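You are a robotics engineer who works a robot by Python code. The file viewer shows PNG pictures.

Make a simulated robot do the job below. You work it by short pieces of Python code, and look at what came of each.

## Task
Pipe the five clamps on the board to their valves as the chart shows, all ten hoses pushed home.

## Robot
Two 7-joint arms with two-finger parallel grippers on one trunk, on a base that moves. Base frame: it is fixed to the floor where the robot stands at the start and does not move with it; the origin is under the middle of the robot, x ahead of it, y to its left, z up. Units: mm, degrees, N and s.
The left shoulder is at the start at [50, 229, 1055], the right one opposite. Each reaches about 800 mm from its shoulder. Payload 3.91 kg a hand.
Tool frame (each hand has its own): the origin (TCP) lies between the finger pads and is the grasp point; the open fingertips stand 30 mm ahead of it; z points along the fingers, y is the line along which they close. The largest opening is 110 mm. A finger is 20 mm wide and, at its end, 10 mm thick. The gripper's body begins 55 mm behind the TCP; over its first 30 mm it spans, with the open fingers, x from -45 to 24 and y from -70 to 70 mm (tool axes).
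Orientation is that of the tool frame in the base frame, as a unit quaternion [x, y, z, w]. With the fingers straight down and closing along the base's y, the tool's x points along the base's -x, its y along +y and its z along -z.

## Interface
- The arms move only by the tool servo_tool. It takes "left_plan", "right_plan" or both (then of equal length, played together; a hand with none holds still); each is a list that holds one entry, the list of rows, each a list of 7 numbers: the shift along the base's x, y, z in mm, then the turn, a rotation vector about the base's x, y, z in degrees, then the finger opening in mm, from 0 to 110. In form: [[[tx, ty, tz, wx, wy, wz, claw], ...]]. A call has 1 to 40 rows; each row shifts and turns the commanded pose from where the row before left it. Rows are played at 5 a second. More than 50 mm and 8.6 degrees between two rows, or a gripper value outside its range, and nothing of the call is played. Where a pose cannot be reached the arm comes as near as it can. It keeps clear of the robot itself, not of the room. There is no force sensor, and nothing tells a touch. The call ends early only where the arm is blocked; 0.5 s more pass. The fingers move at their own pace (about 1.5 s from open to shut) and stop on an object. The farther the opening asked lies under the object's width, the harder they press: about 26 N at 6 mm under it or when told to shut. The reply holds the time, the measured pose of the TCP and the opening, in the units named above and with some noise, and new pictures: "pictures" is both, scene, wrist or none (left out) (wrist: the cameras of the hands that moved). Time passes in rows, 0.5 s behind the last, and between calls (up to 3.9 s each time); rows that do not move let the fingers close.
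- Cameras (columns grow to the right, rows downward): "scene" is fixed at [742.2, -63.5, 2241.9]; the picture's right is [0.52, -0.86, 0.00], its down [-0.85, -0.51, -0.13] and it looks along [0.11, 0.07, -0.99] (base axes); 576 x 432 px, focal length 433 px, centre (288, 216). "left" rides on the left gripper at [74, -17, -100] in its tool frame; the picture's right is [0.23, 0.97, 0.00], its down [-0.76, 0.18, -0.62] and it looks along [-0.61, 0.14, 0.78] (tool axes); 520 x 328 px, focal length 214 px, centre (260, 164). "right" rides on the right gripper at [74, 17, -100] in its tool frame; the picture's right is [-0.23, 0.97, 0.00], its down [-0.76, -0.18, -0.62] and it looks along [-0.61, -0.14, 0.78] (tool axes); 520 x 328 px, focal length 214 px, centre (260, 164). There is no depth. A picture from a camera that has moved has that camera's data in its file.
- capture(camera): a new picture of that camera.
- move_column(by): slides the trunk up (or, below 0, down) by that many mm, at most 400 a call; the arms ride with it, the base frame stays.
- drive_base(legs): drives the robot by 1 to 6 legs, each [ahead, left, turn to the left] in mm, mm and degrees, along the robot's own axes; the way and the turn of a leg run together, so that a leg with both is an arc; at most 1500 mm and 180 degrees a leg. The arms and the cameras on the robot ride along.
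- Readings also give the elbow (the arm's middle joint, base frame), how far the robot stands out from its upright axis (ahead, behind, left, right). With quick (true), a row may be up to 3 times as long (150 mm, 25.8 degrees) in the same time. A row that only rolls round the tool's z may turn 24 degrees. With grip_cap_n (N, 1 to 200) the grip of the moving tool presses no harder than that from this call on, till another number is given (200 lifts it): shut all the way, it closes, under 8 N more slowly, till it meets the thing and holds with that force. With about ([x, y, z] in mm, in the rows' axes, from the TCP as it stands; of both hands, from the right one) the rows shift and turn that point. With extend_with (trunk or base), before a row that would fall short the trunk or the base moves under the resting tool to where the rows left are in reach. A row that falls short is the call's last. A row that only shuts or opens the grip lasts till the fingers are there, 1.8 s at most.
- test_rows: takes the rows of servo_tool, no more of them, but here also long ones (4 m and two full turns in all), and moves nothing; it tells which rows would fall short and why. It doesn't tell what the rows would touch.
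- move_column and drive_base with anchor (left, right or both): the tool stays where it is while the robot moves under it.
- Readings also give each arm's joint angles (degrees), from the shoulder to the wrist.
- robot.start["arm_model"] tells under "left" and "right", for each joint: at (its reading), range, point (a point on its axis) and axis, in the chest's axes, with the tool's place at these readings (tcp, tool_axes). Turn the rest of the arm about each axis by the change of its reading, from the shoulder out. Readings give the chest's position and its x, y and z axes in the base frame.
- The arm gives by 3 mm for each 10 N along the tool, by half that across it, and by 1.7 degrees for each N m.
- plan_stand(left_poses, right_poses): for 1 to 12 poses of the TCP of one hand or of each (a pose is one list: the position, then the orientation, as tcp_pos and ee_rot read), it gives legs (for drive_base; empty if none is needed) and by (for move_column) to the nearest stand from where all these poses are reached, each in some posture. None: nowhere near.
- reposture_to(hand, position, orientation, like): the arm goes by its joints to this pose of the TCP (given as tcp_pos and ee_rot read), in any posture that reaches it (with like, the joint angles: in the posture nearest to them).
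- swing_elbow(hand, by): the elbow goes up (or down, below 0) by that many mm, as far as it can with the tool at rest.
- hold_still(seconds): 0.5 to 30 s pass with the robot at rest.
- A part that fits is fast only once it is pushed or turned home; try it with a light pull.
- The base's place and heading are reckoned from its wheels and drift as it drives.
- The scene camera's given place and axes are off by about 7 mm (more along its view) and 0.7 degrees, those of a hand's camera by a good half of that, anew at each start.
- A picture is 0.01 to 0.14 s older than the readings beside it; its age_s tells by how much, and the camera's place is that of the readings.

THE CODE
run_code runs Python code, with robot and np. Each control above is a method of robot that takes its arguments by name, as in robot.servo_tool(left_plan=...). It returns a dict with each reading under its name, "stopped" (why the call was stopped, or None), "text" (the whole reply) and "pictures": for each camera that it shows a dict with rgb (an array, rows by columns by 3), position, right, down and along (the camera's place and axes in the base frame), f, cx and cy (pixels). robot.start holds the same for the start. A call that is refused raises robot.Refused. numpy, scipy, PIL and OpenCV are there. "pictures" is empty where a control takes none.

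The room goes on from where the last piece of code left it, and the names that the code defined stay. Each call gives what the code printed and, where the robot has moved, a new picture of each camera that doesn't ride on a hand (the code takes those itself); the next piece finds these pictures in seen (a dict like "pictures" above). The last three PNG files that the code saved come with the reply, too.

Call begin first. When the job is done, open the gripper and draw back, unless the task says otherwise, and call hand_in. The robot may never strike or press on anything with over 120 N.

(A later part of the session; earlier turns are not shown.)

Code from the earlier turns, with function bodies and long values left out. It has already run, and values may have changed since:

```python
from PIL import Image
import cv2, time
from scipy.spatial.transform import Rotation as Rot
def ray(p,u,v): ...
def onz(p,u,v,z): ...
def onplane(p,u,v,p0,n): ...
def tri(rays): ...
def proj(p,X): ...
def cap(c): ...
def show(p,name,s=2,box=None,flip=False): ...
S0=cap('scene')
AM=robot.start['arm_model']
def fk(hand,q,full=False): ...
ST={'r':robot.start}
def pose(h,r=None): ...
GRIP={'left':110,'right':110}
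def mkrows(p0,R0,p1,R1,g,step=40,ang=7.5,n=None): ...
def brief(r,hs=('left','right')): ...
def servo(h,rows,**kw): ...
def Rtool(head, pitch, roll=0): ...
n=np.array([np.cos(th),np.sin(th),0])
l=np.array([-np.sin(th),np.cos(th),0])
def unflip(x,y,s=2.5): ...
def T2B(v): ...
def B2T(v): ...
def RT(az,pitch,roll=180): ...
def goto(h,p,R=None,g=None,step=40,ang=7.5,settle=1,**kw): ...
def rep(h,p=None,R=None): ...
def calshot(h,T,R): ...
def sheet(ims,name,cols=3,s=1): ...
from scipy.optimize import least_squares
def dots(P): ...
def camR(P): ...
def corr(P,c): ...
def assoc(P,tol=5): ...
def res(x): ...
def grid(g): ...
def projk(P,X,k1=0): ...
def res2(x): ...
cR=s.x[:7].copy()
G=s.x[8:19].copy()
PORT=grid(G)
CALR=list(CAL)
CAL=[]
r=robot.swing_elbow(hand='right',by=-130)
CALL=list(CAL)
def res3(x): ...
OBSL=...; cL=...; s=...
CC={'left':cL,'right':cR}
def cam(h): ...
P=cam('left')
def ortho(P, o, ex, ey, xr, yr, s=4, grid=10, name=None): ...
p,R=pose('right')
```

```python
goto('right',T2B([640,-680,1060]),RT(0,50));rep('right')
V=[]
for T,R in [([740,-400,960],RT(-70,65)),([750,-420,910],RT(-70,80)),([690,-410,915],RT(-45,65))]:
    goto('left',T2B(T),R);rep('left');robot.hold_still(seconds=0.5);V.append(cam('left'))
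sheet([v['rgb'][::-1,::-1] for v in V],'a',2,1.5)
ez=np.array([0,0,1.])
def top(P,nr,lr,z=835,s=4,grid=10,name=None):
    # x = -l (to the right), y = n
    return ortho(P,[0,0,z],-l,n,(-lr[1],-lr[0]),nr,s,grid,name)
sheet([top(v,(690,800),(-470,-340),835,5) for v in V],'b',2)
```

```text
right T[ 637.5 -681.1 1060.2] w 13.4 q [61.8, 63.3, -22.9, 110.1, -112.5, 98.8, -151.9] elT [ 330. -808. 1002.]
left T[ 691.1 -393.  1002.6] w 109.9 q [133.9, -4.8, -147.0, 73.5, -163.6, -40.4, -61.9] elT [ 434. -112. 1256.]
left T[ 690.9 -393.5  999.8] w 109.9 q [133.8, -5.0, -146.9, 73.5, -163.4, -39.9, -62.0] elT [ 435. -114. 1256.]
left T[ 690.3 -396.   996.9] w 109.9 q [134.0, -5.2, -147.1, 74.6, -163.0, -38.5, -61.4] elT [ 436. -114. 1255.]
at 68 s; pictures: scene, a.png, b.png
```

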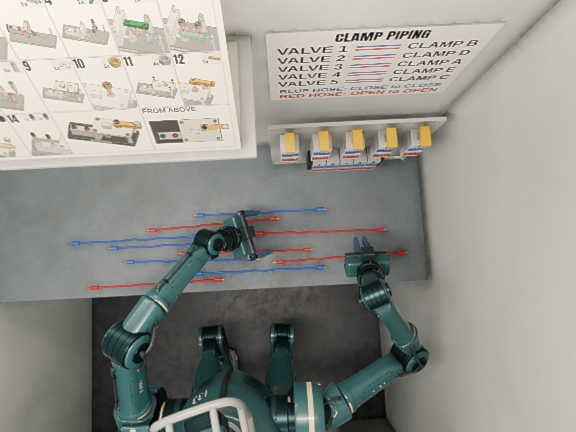

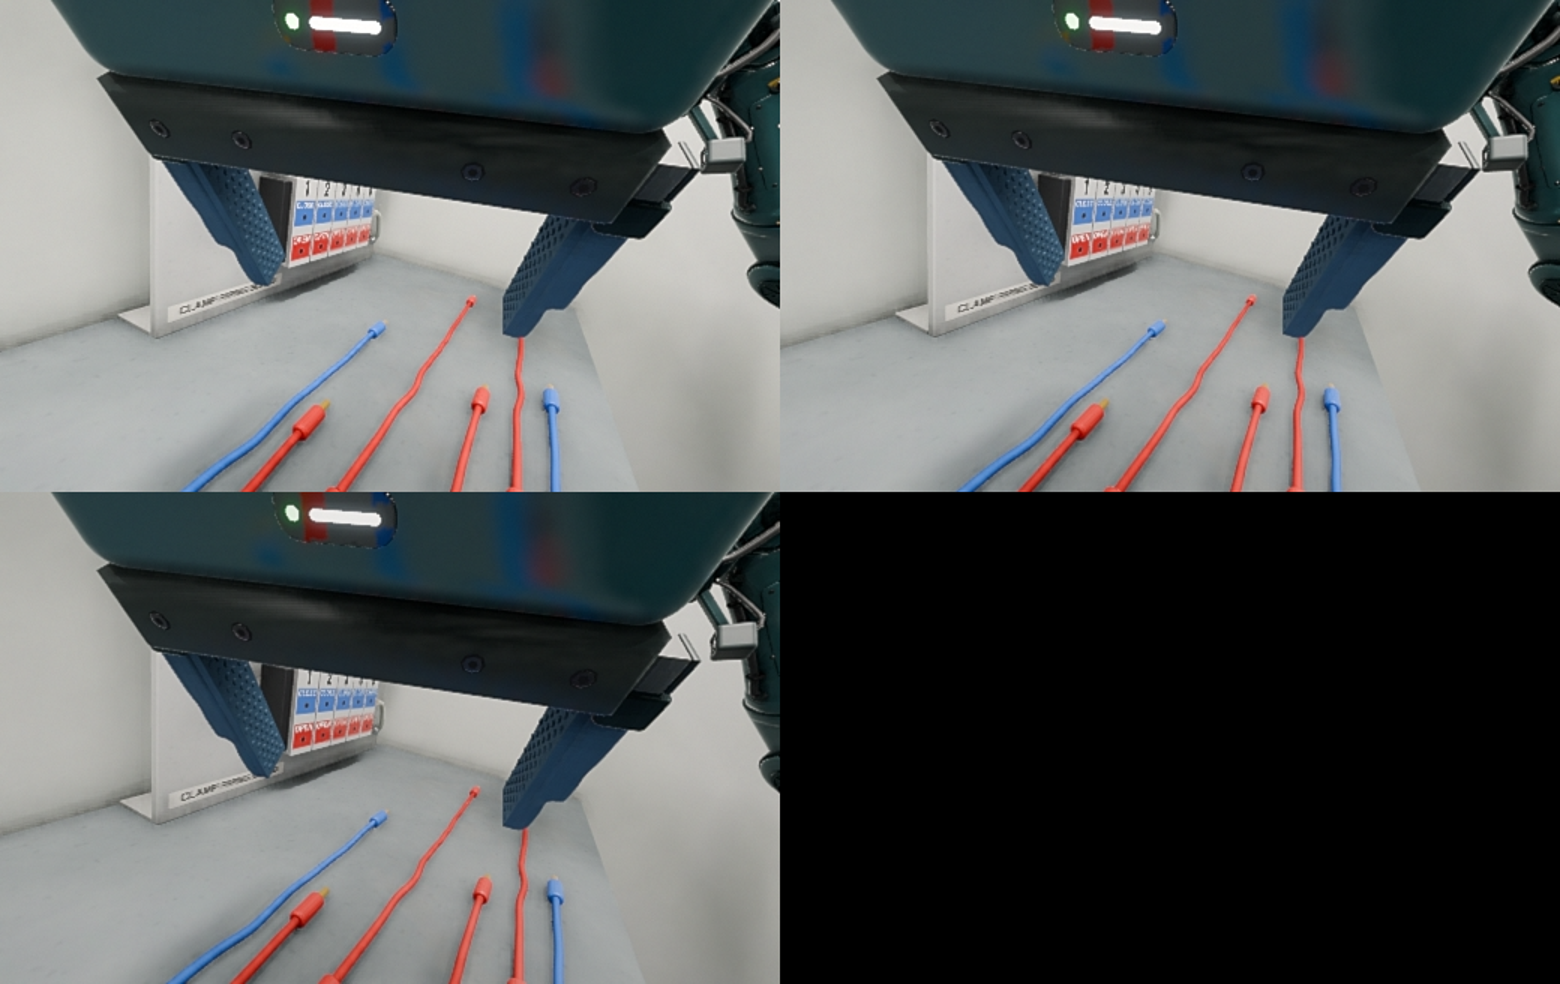

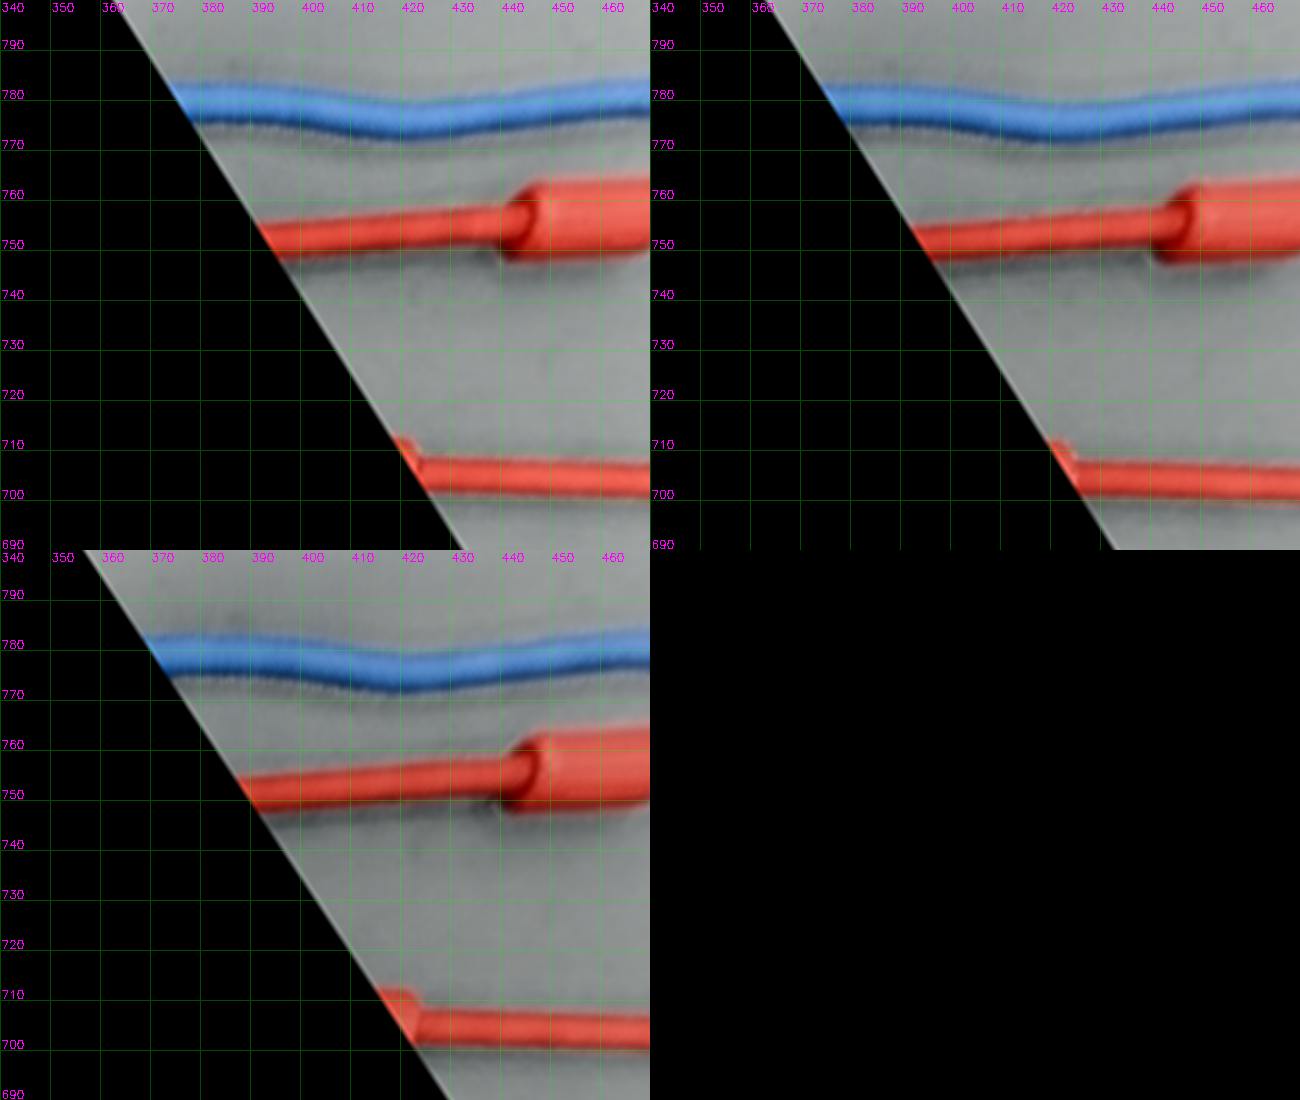

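```python
print(ST['r']['text'][:900]);print([k for k in ST['r']])
LIM=np.array(AM['left']['range'])
def chest(r=None):
    r=r or ST['r'];return np.array(r['chest position']),np.array(r['chest axes']).T
def fkw(h,q):
    c,C=chest();T,Rt,P,A=fk(h,q,True);return c+C@T,C@Rt,c+P@C.T,A@C.T
def ik(h,p,R,q0,wq=0.002,qref=None):
    q0=np.clip(np.array(q0,float),LIM[:,0]+1,LIM[:,1]-1);qref=q0 if qref is None else np.array(qref)
    def f(q):
        T,Rt,P,A=fkw(h,q)
        return np.r_[T-p,np.degrees(Rot.from_matrix(Rt@R.T).as_rotvec())*3,(q-qref)*wq]
    s=least_squares(f,q0,bounds=(LIM[:,0],LIM[:,1]))
    return s.x,np.linalg.norm(s.fun[:6])
def qnow(h): return np.array(ST['r'][h+'_joint angles'])
def goto(h,p,R=None,g=None,step=40,ang=7.5,settle=1,check=True,tol=7,**kw):
    p0,R0=pose(h)
    if R is None: R=R0
    if g is None: g=GRIP[h]
    rows=mkrows(p0,R0,p,R,g,step,ang)
    if check:
        t=robot.test_rows(**{h+'_plan':[rows[:40]]})['text']
        if 'every row is in reach' not in t: raise RuntimeError(t)
    GRIP[h]=g
    rows+=[[0,0,0,0,0,0,float(g)]]*settle
    while rows:
        r=servo(h,rows[:40],**kw);rows=rows[40:]
        if r['stopped']: raise RuntimeError('STOPPED '+str(r['stopped']))
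    if np.linalg.norm(pose(h)[0]-p)>tol: rep(h,p,R);raise RuntimeError('fell short '+r['text'][:300])
    return r
def repost(h,p,R,like=None):
    kw={} if like is None else {'like':[float(a) for a in like]}
    r=robot.reposture_to(hand=h,position=[float(a) for a in p],orientation=[float(a) for a in Rot.from_matrix(R).as_quat()],**kw);ST['r']=r
    if r['stopped']: print('STOPPED',r['stopped'])
    rep(h,p,R)
p,R=pose('left')
goto('left',T2B([600,-330,1090]),RT(-82,35));rep('left')
q,e=ik('left',T2B([650,-300,1060]),RT(-40,60),[105,30,-78,100,-100,75,-130]);print(q,e)
repost('left',T2B([650,-300,1060]),RT(-40,60),q)
```

```text
time_s: 67.3
left_tcp_pos: [794.0, 53.5, 996.9]
left_ee_rot: [0.322, 0.885, -0.127, 0.312]
left_width: 109.9
left_joint angles: [134.0, -5.2, -147.1, 74.6, -163.0, -38.5, -61.4]
left_elbow: [425.7, 146.6, 1254.6]
left hand out of reach, approached as far as the arm can: row 1 (row 1: joint 3, 5 at its end (1 is at the shoulder); short by 14.0 mm and 6.0 degrees)
right_tcp_pos: [908.2, -212.8, 1060.0]
right_ee_rot: [-0.273, 0.898, 0.101, 0.329]
right_width: 13.4
right_joint angles: [61.7, 63.3, -23.0, 110.2, -112.6, 98.8, -151.8]
right_elbow: [727.2, -485.7, 1002.7]
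left joints allow a turn about the tool's z of: [110.0, -230.0]
trunk travel left (down, up): [-275.0, 228.0]
robot x, y, heading: [291.7, -164.3, 32.9]
stands out: [610.0, 295.0, 295.0, 575.0]
chest position: [292.4, -167.7, 1054.8]
chest axes: [[0.8368, 0.5475, 0.0001], [-0.5475, 0.8368, 0.0001], [0.0, -0.0001, 1.0]]
['stopped', 'text', 'time_s', 'left_tcp_pos', 'left_ee_rot', 'left_width', 'left_joint angles', 'left_elbow', 'left hand out of reach, approached as far as the arm can', 'right_tcp_pos', 'right_ee_rot', 'right_width', 'right_joint angles', 'right_elbow', "left joints allow a turn about the tool's z of", 'trunk travel left (down, up)', 'robot x, y, heading', 'stands out', 'chest position', 'chest axes', 'pictures']
left T[ 596.  -329.9 1090.7] w 109.9 q [148.3, 20.7, -139.6, 102.3, -159.2, -33.9, -76.3] elT [ 373.   24. 1297.]
[ 105.     23.88  -78.03   94.38  -91.05   81.5  -146.45] 5.053671452837047e-05
left T[ 650.1 -299.4 1060.8] w 109.9 q [104.6, 23.8, -77.5, 94.5, -91.5, 82.1, -146.3] elT [ 481.   29. 1133.] err [0.1 0.6 0.8] rot [ 0.1 -0.   0. ]
at 72 s; pictures: scene
```

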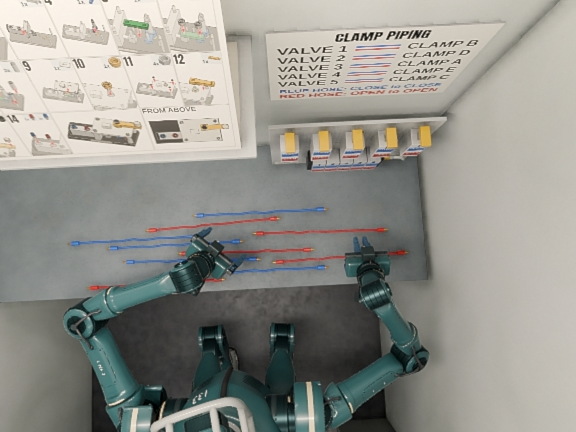

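```python
V=[V[0]]
for T,R in [([740,-400,960],RT(-30,75)),([755,-420,925],RT(-10,80)),([690,-400,925],RT(0,70))]:
    goto('left',T2B(T),R);rep('left');robot.hold_still(seconds=0.5);V.append(cam('left'))
sheet([v['rgb'][::-1,::-1] for v in V[1:]],'a',2,1.5)
sheet([top(v,(690,800),(-490,-350),845,5) for v in V],'b',2)
```

```text
left T[ 740.8 -401.5  957.7] w 109.9 q [98.4, -11.2, -86.0, 39.6, -92.0, 83.9, -158.6] elT [ 498. -157. 1098.]
Traceback (most recent call last):
  File "code21", line 4, in <module>
    goto('left',T2B(T),R);rep('left');robot.hold_still(seconds=0.5);V.append(cam('left'))
    ~~~~^^^^^^^^^^^^^^^^^
  File "code20", line 23, in goto
    if 'every row is in reach' not in t: raise RuntimeError(t)
                                         ^^^^^^^^^^^^^^^^^^^^^
RuntimeError: left hand would fall short: row 3 (row 3: joint 2 at its end (1 is at the shoulder); short by 14.0 mm and 7.0 degrees; no clear posture reaches the last pose from here; it does with the base 100.0 mm ahead and 0.0 to the left; it does with the tool turned by [12.0, -27.0, 0.0] degrees about the base axes; with extend_with the robot looks for a place from which the rows are in reach)
at 75 s; pictures: scene
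```

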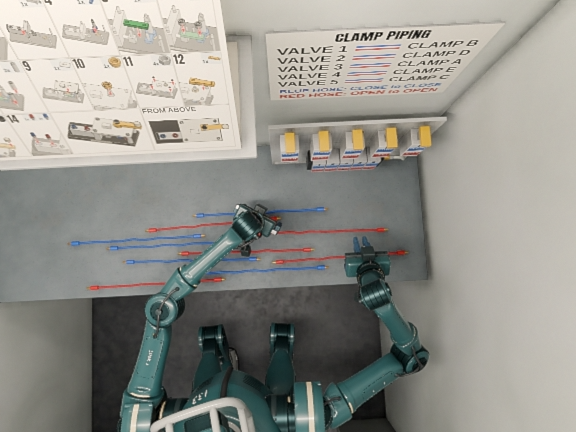

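```python
for T,R in [([720,-400,915],RT(-25,75)),([670,-390,925],RT(-5,70))]:
    goto('left',T2B(T),R);rep('left');robot.hold_still(seconds=0.5);V.append(cam('left'))
sheet([v['rgb'][::-1,::-1] for v in V[1:]],'a',2,1.5)
sheet([top(v,(690,800),(-490,-350),845,5) for v in V],'b',2)
```

```text
left T[ 718.9 -399.4  917.2] w 109.9 q [95.0, -6.4, -89.1, 52.8, -95.1, 80.9, -144.6] elT [ 507. -131. 1083.]
left T[ 667.8 -390.3  925.8] w 109.9 q [98.2, -0.7, -91.9, 74.0, -100.7, 83.8, -108.7] elT [ 509. -102. 1098.]
at 78 s; pictures: scene, a.png, b.png
```

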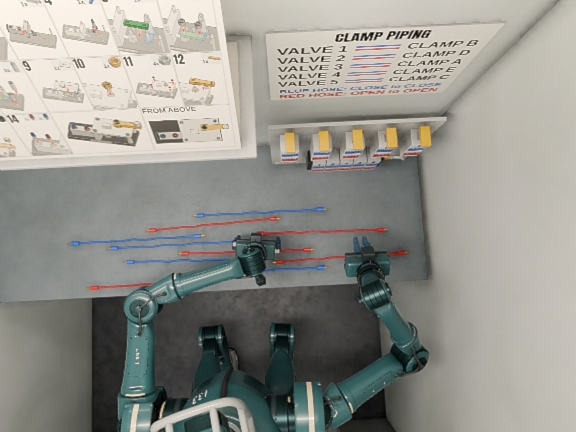

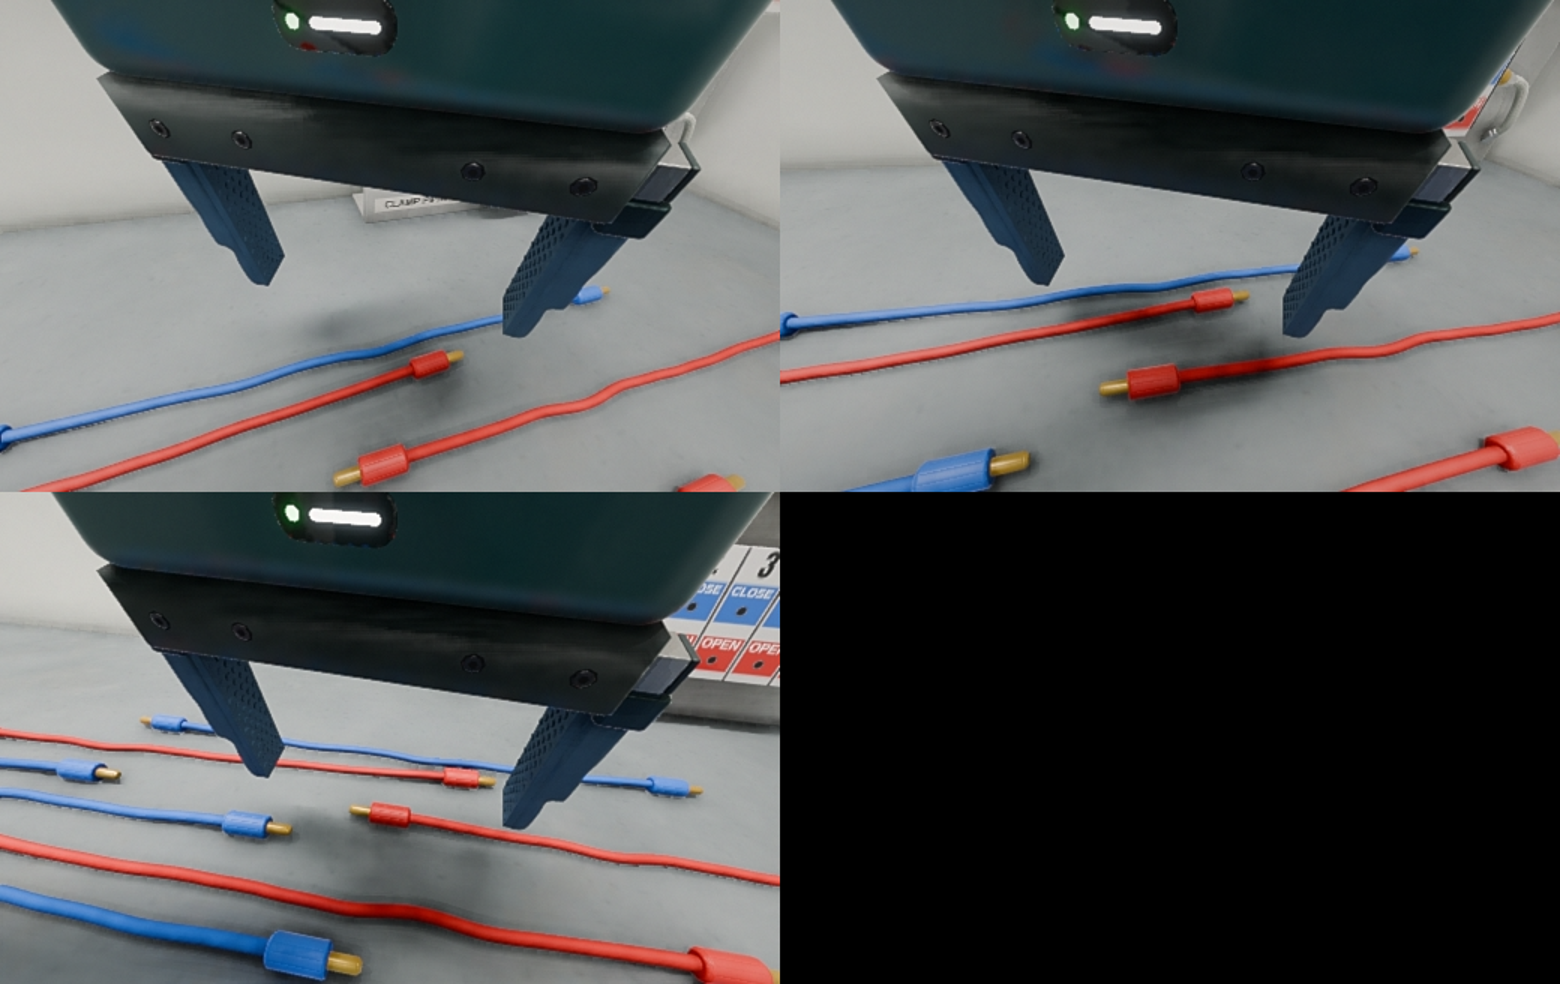

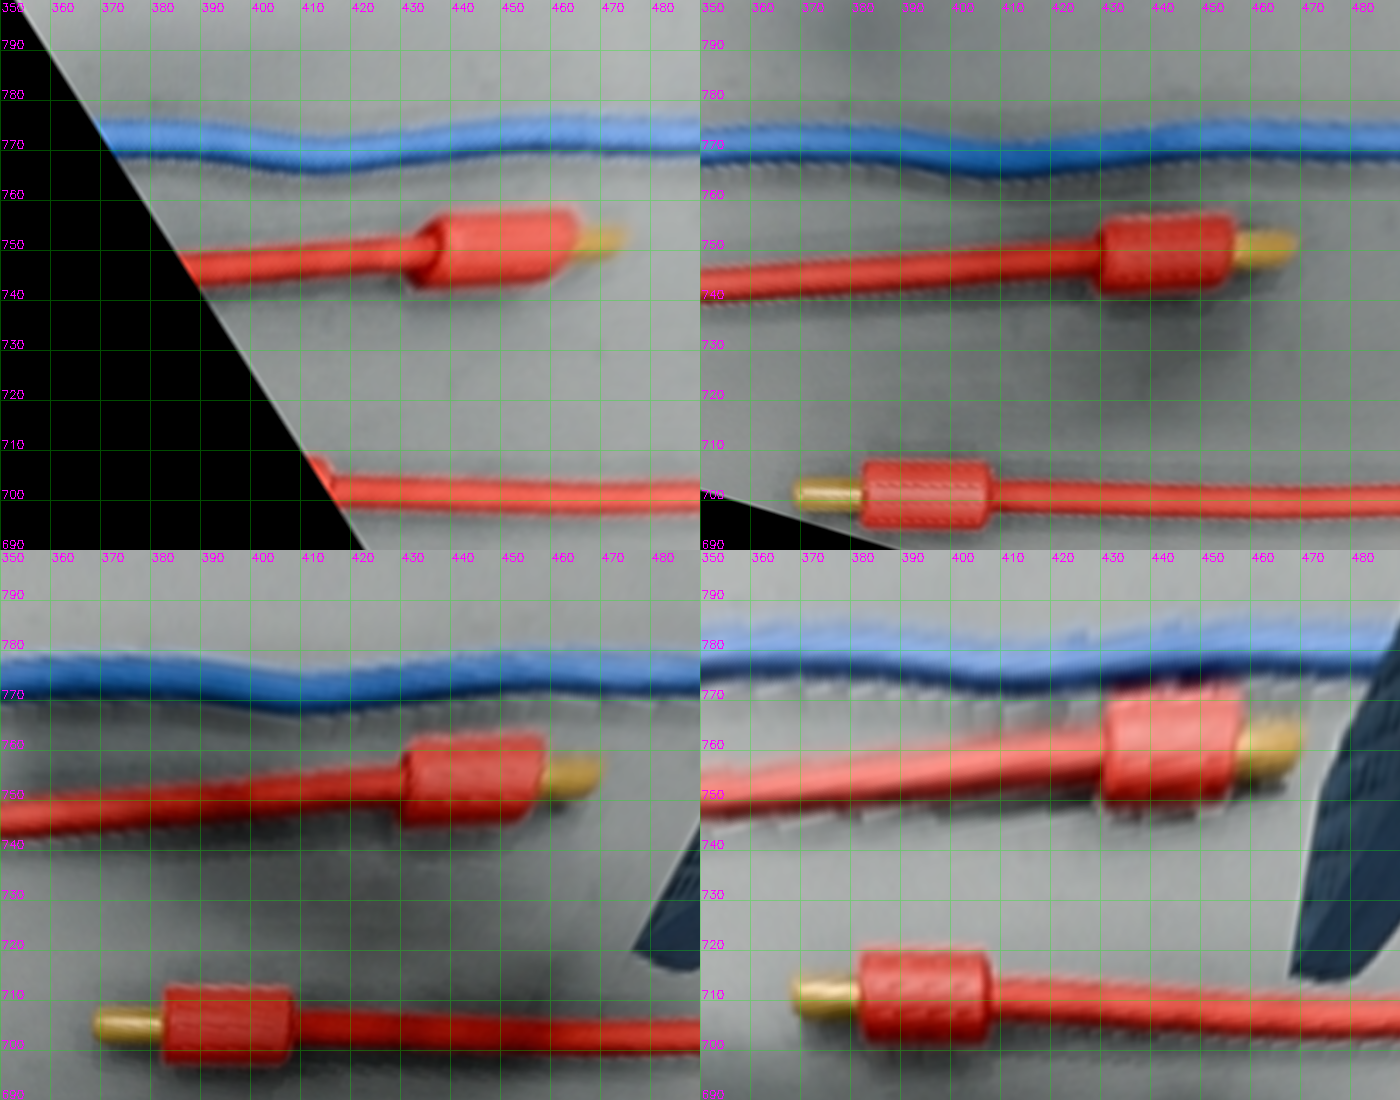

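```python
def rayT(P,nn,ll,z): 
    o=np.array(P['position']);d=T2B([nn,ll,z])-o;return o,d/np.linalg.norm(d)
x,e=tri([rayT(V[1],701.2,-375.5,845),rayT(V[2],705.2,-375.5,845),rayT(V[3],711.7,-375,845)]);print(B2T(x),e)
x,e=tri([rayT(V[0],752,-475,845),rayT(V[1],751,-469.3,845),rayT(V[2],755,-470.3,845),rayT(V[3],761,-470.5,845)]);print(B2T(x),e)
zp=x[2]
sheet([top(v,(675,720),(-425,-355),zp,10,5) for v in V[1:]],'b',2)
top(S0,(520,960),(-930,260),zp,1.3,50,'a');
```

```text
[ 697.42 -376.01  858.43] [1.1723109857141873, 0.48890848033136786, 1.6380656498142656]
[ 745.69 -464.44  855.39] [0.28214623703236236, 0.7213264024983436, 0.5272296019203137, 1.3759763785960595]
at 78 s; pictures: b.png, a.png
```

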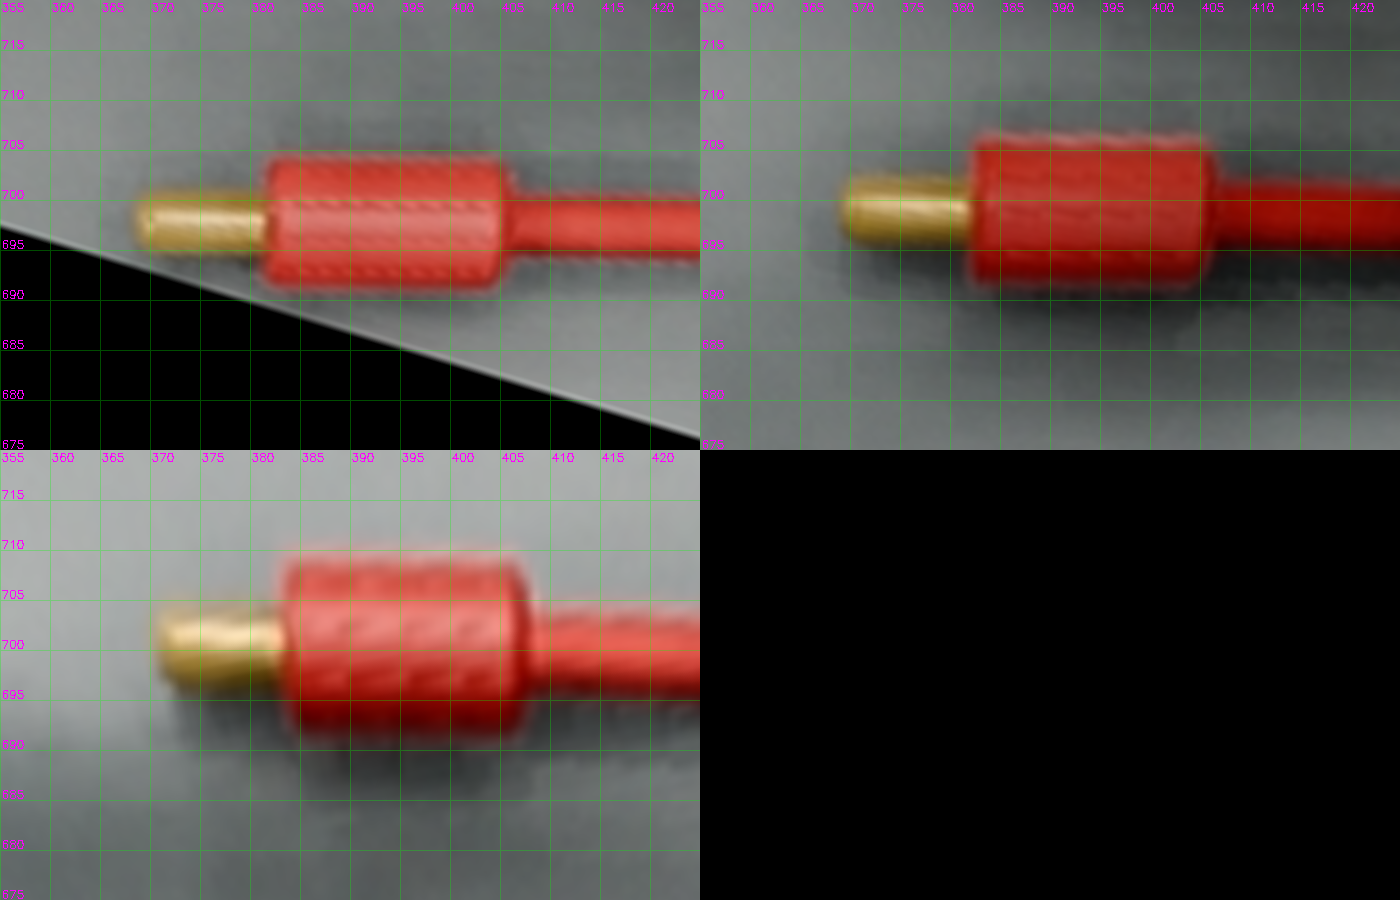

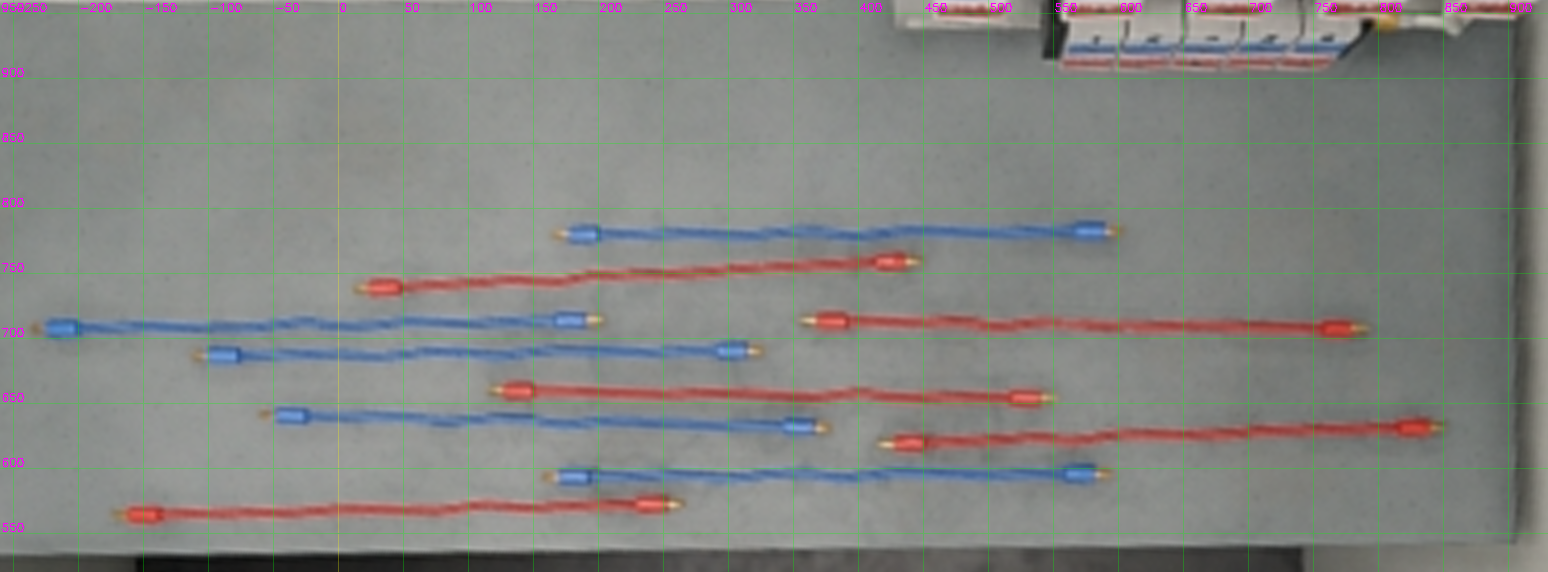

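```python
S=cap('scene')
for z in (300,450,600): print(z,B2T(onz(S,282,323,z)))
print(B2T(chest()[0]))
goto('left',T2B([560,-150,1080]),RT(-10,70));rep('left')
P=cam('left');show(P,'a',2,flip=True)
def ikc(h,p,R,q0,dc,wq=0.002):
    return ik(h,p-dc,R,q0,wq)
dc=70*n
qref=[70,40,-50,90,68,-90,28]
for name,T,az in [('1r',[870,-584,924],0),('5r',[870,-744,924],0),('Ab',[870,-496,1122],0),('Eb',[870,-832,1122],0),('pick1',[700,-394,857],90),('pick2',[748,-447,857],-90),('pick3',[558,-261,857],-90),('pick4',[703,-199,857],-90),('free',[500,-700,857],170),('free',[560,-400,857],130),('free',[530,-850,857],-160)]:
    R=RT(az,60);p=T2B(T)-30*R[:,2]
    q,e=ikc('right',p,R,qref,dc);el=fkw('right',q)[2][3]+dc
    print(name,q.round(0),round(e,1),B2T(el).round(0))
```

```text
300 [ 367.45 -428.73  300.  ]
450 [ 384.04 -431.5   450.  ]
600 [ 400.63 -434.28  600.  ]
[ 150.27 -301.67 1054.7 ]
left T[ 562.7 -148.8 1080.5] w 109.9 q [112.3, 45.0, -75.3, 114.0, -80.1, 101.0, -118.5] elT [ 420.  127. 1149.]
1r [ 75.  39. -53.  78.  57. -87.  29.] 0.0 [ 514. -714. 1001.]
5r [ 75.  49. -49.  64.  64. -82.   6.] 0.0 [ 477. -757. 1013.]
Ab [ 102.   19.  -55.   56.   60. -103.   28.] 0.0 [ 556. -620. 1129.]
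Eb [114.  30. -23.   7.  26. -88. -27.] 13.7 [ 510. -679. 1181.]
pick1 [ 60.  35. -50.  97.  87. -90. -38.] 0.0 [ 501. -700.  937.]
pick2 [  89.   13.  -90.   72.   72. -115.  145.] 0.0 [ 574. -582. 1049.]
pick3 [ 126.  -23. -123.   85.  133.  -84.  172.] 0.0 [ 502. -398. 1210.]
pick4 [  90.  -23.  -90.   45.   77. -110.  154.] 29.4 [ 547. -394. 1056.]
free [  73.   81.  -73.  109.  107. -115. -139.] 0.0 [ 331. -835. 1041.]
free [  54.   38.  -47.  114.   99. -104.  -59.] 0.0 [ 481. -711.  918.]
free [ 108.   80. -112.   90.   86. -115.  167.] 0.0 [ 334. -834. 1069.]
at 80 s; pictures: scene, a.png
```

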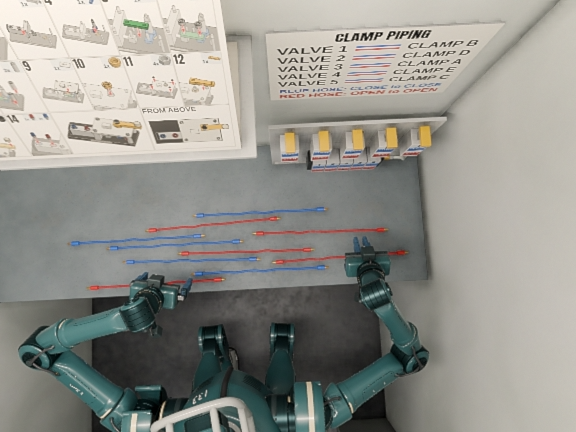

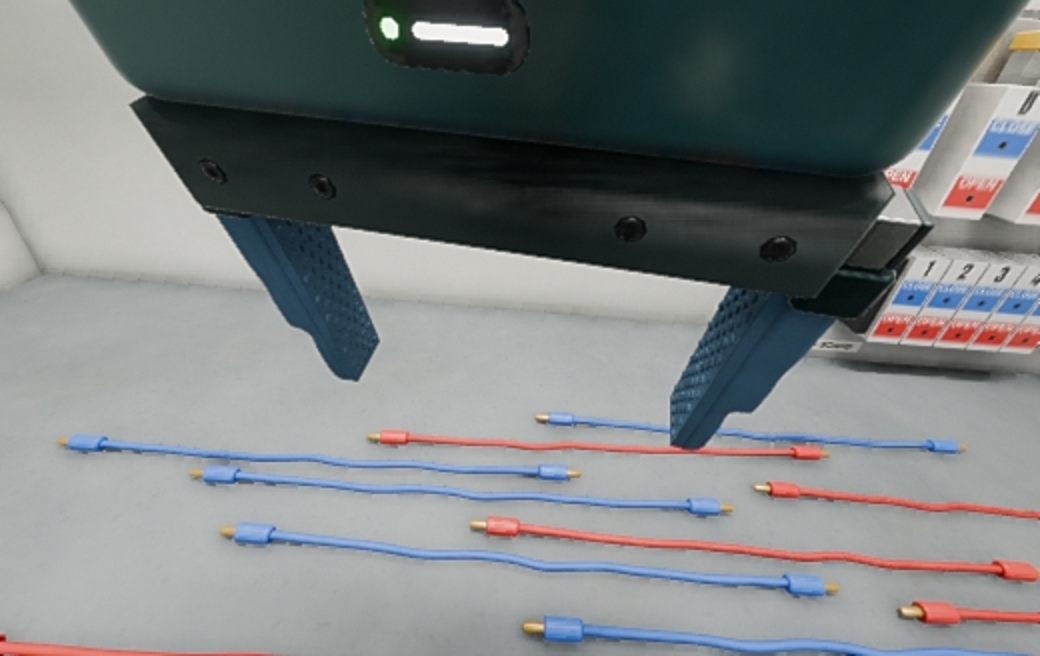

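```python
goto('left',T2B([560,-50,1080]),RT(-10,70));rep('left')
goto('right',T2B([600,-500,1100]),RT(0,55));rep('right')
q=qnow('right');q2=q.copy();q2[4]+=180;q2[5]*=-1;q2[6]+=180;print(q2)
for t in np.linspace(0,1,6): print(B2T(fkw('right',q*(1-t)+q2*t)[0]))
repost('right',T2B([600,-500,1100]),RT(0,55),q2)
r=robot.drive_base(legs=[[70,0,0]]);ST['r']=r;print(r['text'])
```

```text
left T[ 559.3  -49.9 1077.9] w 109.9 q [111.2, 61.9, -74.0, 116.2, -79.7, 102.6, -133.0] elT [ 356.  188. 1117.]
right T[ 599.6 -500.8 1099.9] w 13.4 q [103.0, 48.1, -64.3, 116.2, -99.3, 104.1, -116.8] elT [ 410. -752. 1114.]
[ 103.    48.1  -64.3  116.2   80.7 -104.1   63.2]
[ 600.42 -500.35 1099.75]
[ 526.42 -349.82 1144.11]
[ 496.85 -312.49 1286.64]
[ 590.67 -370.27 1352.54]
[ 671.   -438.87 1245.72]
[ 600.23 -500.26 1099.72]
right T[ 600.  -501.  1100.4] w 13.4 q [108.6, 49.8, -71.2, 116.4, 83.3, -99.7, 63.8] elT [ 395. -760. 1129.] err [-0.  -1.   0.4] rot [ 0.1 -0.1  0.1]
time_s: 89.7
left_tcp_pos: [550.3, 306.6, 1077.1]
left_ee_rot: [-0.203, 0.964, 0.037, 0.168]
left_width: 109.9
left_joint angles: [110.9, 61.9, -73.8, 116.2, -79.9, 102.7, -132.9]
left_elbow: [249.2, 392.4, 1117.8]
right_tcp_pos: [835.9, -44.7, 1099.3]
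right_ee_rot: [-0.277, 0.912, 0.088, 0.288]
right_width: 13.4
right_joint angles: [108.6, 49.8, -71.2, 116.3, 83.3, -99.6, 63.7]
right_elbow: [808.6, -369.9, 1130.7]
trunk travel left (down, up): [-275.0, 228.0]
robot x, y, heading: [352.8, -127.6, 33.1]
stands out: [478.0, 295.0, 560.0, 520.0]
chest position: [351.5, -129.8, 1056.2]
chest axes: [[0.8368, 0.5475, -0.0004], [-0.5475, 0.8368, 0.0], [0.0003, 0.0002, 1.0]]
at 90 s; pictures: scene
```

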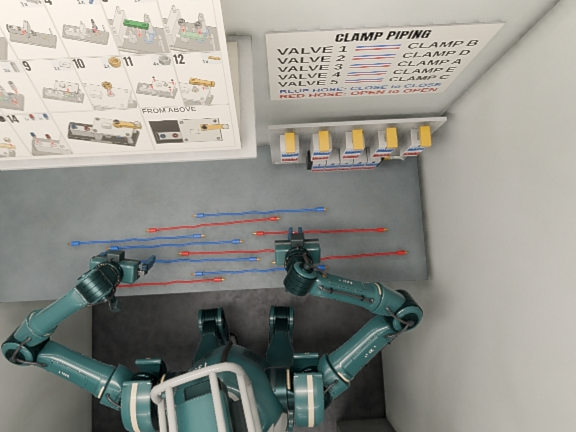

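```python
AL=58
def tipto(T,R): return T2B(T)-30*R[:,2]
GRIP['right']=60
CAL=[]
ims=[]
for T,R in [([800,-580,1060],RT(0,AL)),([810,-600,945],RT(0,AL)),([810,-720,945],RT(0,AL)),([790,-660,965],RT(-20,50)),([790,-680,965],RT(25,50)),([800,-740,1070],RT(0,AL)),([750,-640,1040],RT(0,45))]:
    P=calshot('right',B2T(tipto(T,R)),R)
    if P: ims.append(P['rgb'][::-1,::-1])
sheet(ims,'a')
CAL2=list(CAL)
def res4(x):
    c=x[:7];g=np.r_[x[7:11],40,84,42,150,198,0,0];V=x[11:].reshape(-1,6);D=grid(g);r=[]
    for (h,P,_),o,v in zip(CAL2,OBS2,V):
        Q=corr(corr(P,c),v)
        if o: r+=list((proj(Q,[D[k] for k in o])-np.array(list(o.values()))).ravel()/0.15)
        r+=list(v[:3]/0.5)+list(v[3:]/0.12)
    r+=list((c[:3]-cR[:3])/0.7)+list((c[3:6]-cR[3:6])/0.1)+[(c[6]-cR[6])/0.5]
    return np.array(r)
x=np.r_[cR,G[:4],np.zeros(6*len(CAL2))]
for tol in (8,2.5):
    OBS2=[assoc(corr(c[1],x[:7]),tol) for c in CAL2];print([len(o) for o in OBS2])
    s=least_squares(res4,x,loss='soft_l1',f_scale=1.5);x=s.x;PORT=grid(np.r_[x[7:11],40,84,42,150,198,0,0])
print(x[:11],np.sqrt(np.mean(s.fun**2)));print(x[11:].reshape(-1,6))
```

```text
right T[ 783.  -580.4 1087.6] w 60.0 q [103.1, 48.8, -72.9, 90.2, 77.6, -92.3, 38.6] elT [ 479. -755. 1111.] err [-1.1 -0.4  2.2] rot [-0.2 -0.3  0.1]
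right T[ 793.5 -600.3  969.1] w 60.0 q [91.2, 55.0, -77.7, 95.9, 71.5, -78.6, 40.8] elT [ 458. -780. 1061.] err [-0.7 -0.3 -1.3] rot [ 0.3  0.1 -0.1]
right T[ 797.8 -719.7  968.9] w 60.0 q [88.0, 64.3, -74.4, 85.9, 76.8, -73.9, 20.9] elT [ 416. -803. 1061.] err [ 3.7  0.3 -1.5] rot [-0.2  0.3  0.1]
right T[ 768.4 -652.1  989. ] w 60.0 q [89.2, 61.9, -75.3, 105.5, 58.1, -84.2, 61.1] elT [ 430. -797. 1063.] err [-3.5  1.3  1. ] rot [ 0.2 -0.1  0.1]
right T[ 773.6 -688.5  988.8] w 60.0 q [84.1, 71.1, -69.7, 92.1, 91.9, -64.7, -5.0] elT [ 383. -818. 1060.] err [ 1.1 -0.4  0.8] rot [ 0.  -0.2 -0.3]
right T[ 782.1 -738.2 1094.2] w 60.0 q [101.7, 59.6, -68.5, 75.9, 79.6, -91.5, 13.7] elT [ 435. -794. 1097.] err [-2.   1.8 -1.2] rot [-0.2  0.4  0.1]
right T[ 729.8 -639.  1058.3] w 60.0 q [94.4, 70.5, -68.5, 112.7, 71.9, -78.8, 40.9] elT [ 382. -820. 1072.] err [ 1.   1.  -2.9] rot [ 0.2 -0.   0.2]
[14, 6, 6, 9, 5, 13, 12]
[14, 6, 6, 9, 5, 13, 12]
[   2.85    2.73   -3.18   -0.05    0.11    0.09    2.03  881.16 -662.07  924.54    0.58] 0.483609046354292
[[ 0.68 -0.38 -0.63  0.08 -0.06 -0.1 ]
 [-0.71 -0.21  0.7   0.04 -0.03 -0.02]
 [ 0.18  0.13  0.08 -0.04  0.09 -0.06]
 [ 0.16  0.4   0.54 -0.1  -0.01  0.05]
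 [ 0.22 -0.31 -0.11  0.05  0.04  0.09]
 [ 0.05  0.17 -0.28  0.11  0.03  0.02]
 [-0.33  0.17 -0.06 -0.05 -0.08 -0.07]]
at 102 s; pictures: scene, a.png
```

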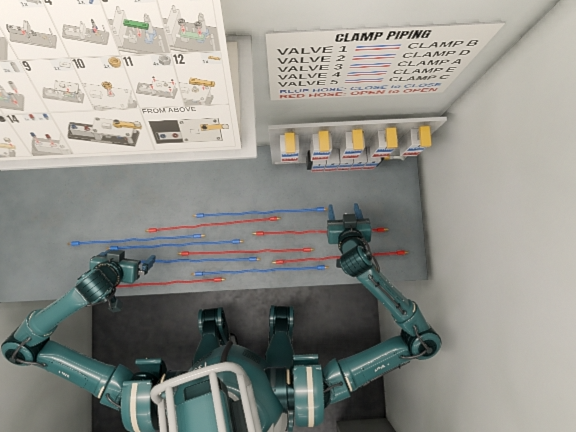

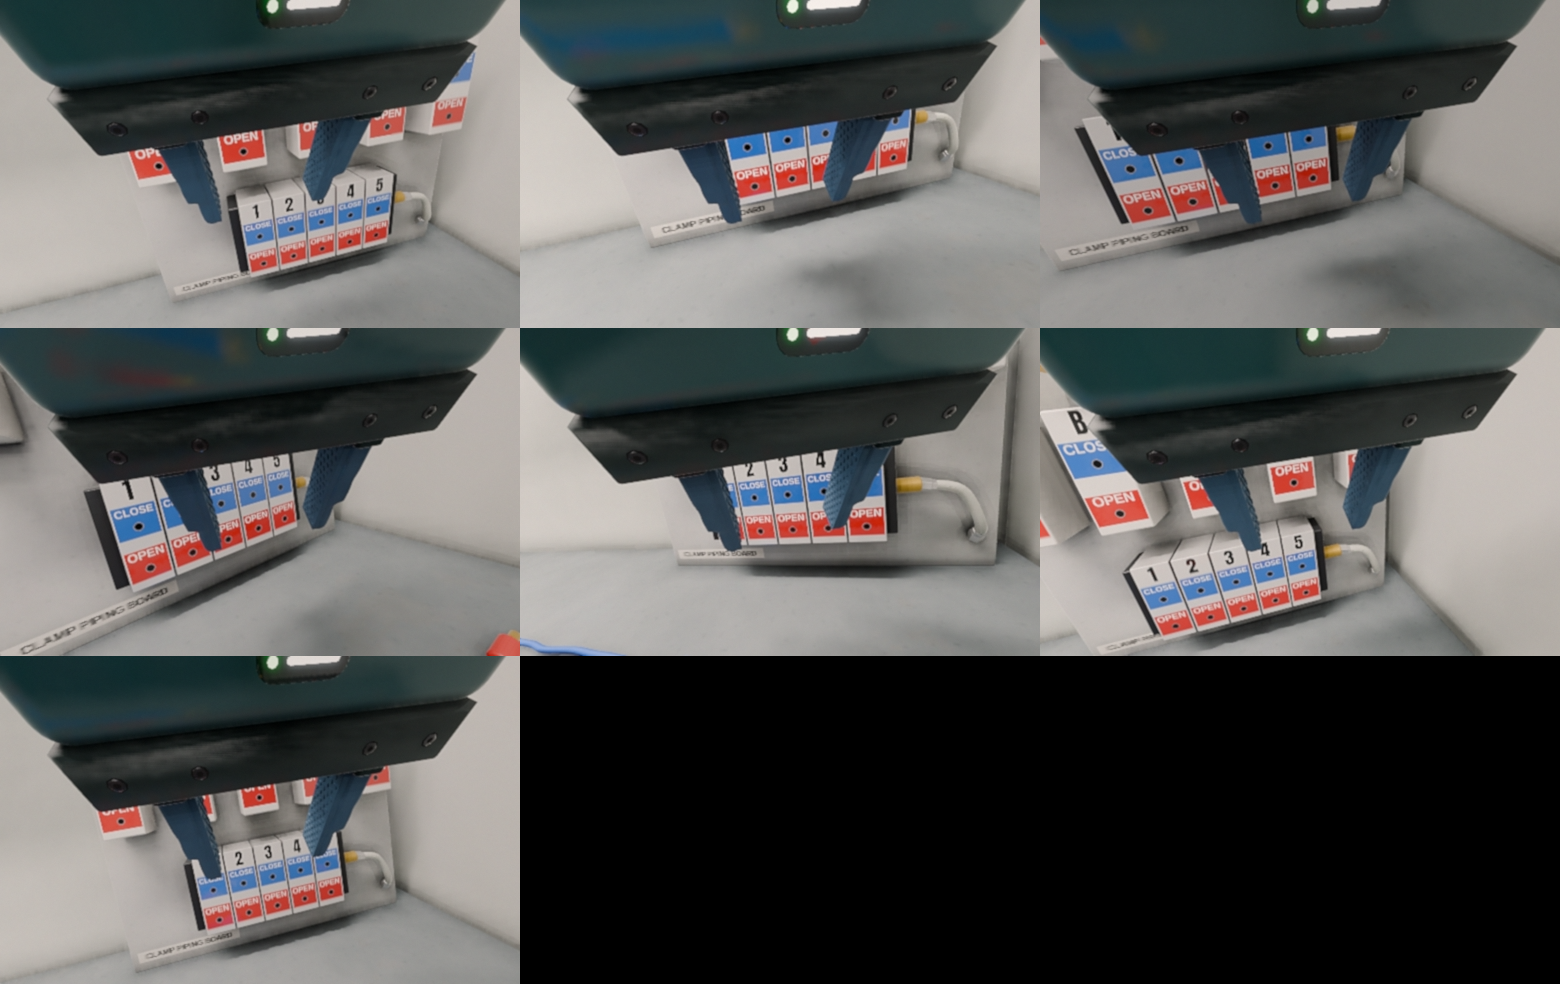

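```python
cR=x[:7].copy();CC['right']=cR;G=np.r_[x[7:11],40,84,42,150,198,0,0];PORT=grid(G)
a=np.radians(33.7+G[3]);NB=np.array([np.cos(a),np.sin(a),0]);LB=np.array([-np.sin(a),np.cos(a),0])
MOUNT={}
for h,CS in (('right',CALR+CAL2),('left',CALL)):
    Rm=Rot.from_matrix([c[2][1].T@camR(c[1]) for c in CS]).mean().as_matrix()
    tm=np.array([c[2][1].T@(c[1]['position']-c[2][0]) for c in CS]);print(h,tm.mean(0),tm.std(0))
    MOUNT[h]=(Rm,tm.mean(0))
def shot(h):
    # picture with calibrated camera, and tool pose derived from the camera's data
    P=cap(h);R=camR(P);U,_,Vt=np.linalg.svd(R);R=U@Vt
    Rt=R@MOUNT[h][0].T;p=np.array(P['position'])-Rt@MOUNT[h][1]
    Q=corr(P,CC[h]);Q['tp']=p;Q['tR']=Rt;return Q
def draw(P,segs,name=None,s=6,c=None,half=(50,40),flip=True,pts=()):
    if c is None: c=proj(P,np.mean([np.mean(a,0) for a,_ in segs],0))
    u0=int(c[0]-half[0]);v0=int(c[1]-half[1])
    im=np.array(Image.fromarray(P['rgb']).crop((u0,v0,u0+2*half[0],v0+2*half[1])).resize((2*half[0]*s,2*half[1]*s),Image.BICUBIC))
    for X,col in segs:
        uv=(proj(P,X)-[u0,v0])*s-0.5
        cv2.polylines(im,[np.round(uv*16).astype(np.int32)],False,col,1,cv2.LINE_AA,4)
    for X,col in pts:
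        uv=(proj(P,X)-[u0,v0])*s-0.5;cv2.drawMarker(im,tuple(np.round(uv).astype(int).tolist()),col,cv2.MARKER_CROSS,9,1)
    if flip: im=im[::-1,::-1].copy()
    if name: Image.fromarray(im).save(name+'.png')
    return im
def fingers(P,w):
    p,R=P['tp'],P['tR'];S=[]
    for sg in (1,-1):
        S.append((p+np.array([[10,sg*w/2,-20],[10,sg*w/2,30],[-10,sg*w/2,30],[-10,sg*w/2,-20]])@R.T,(0,255,0)))
        S.append((p+np.array([[10,sg*w/2,30],[10,sg*(w/2+10),30]])@R.T,(0,255,0)))
    return S
goto('right',tipto([680,-500,960],RT(40,AL)),RT(40,AL),g=40);rep('right')
goto('right',tipto([698,-420,905],RT(89,AL)),RT(89,AL));rep('right')
robot.hold_still(seconds=0.5)
P=shot('right');PH1=P
draw(P,fingers(P,40),'a',7,half=(80,60));top(P,(650,750),(-450,-330),857,7,10,'b');
```

```text
right [ 74.88  16.81 -99.58] [1.1  0.92 0.77]
left [  73.97  -16.45 -101.08] [0.81 0.76 0.72]
right T[ 667.9 -513.8  988.4] w 40.2 q [87.8, 64.7, -69.6, 120.3, 90.0, -75.5, 15.8] elT [ 414. -805. 1062.]
right T[ 698.6 -434.9  931.7] w 40.2 q [81.2, 46.6, -71.6, 98.2, 105.6, -77.5, -39.2] elT [ 491. -744. 1029.]
at 106 s; pictures: scene, a.png, b.png
```

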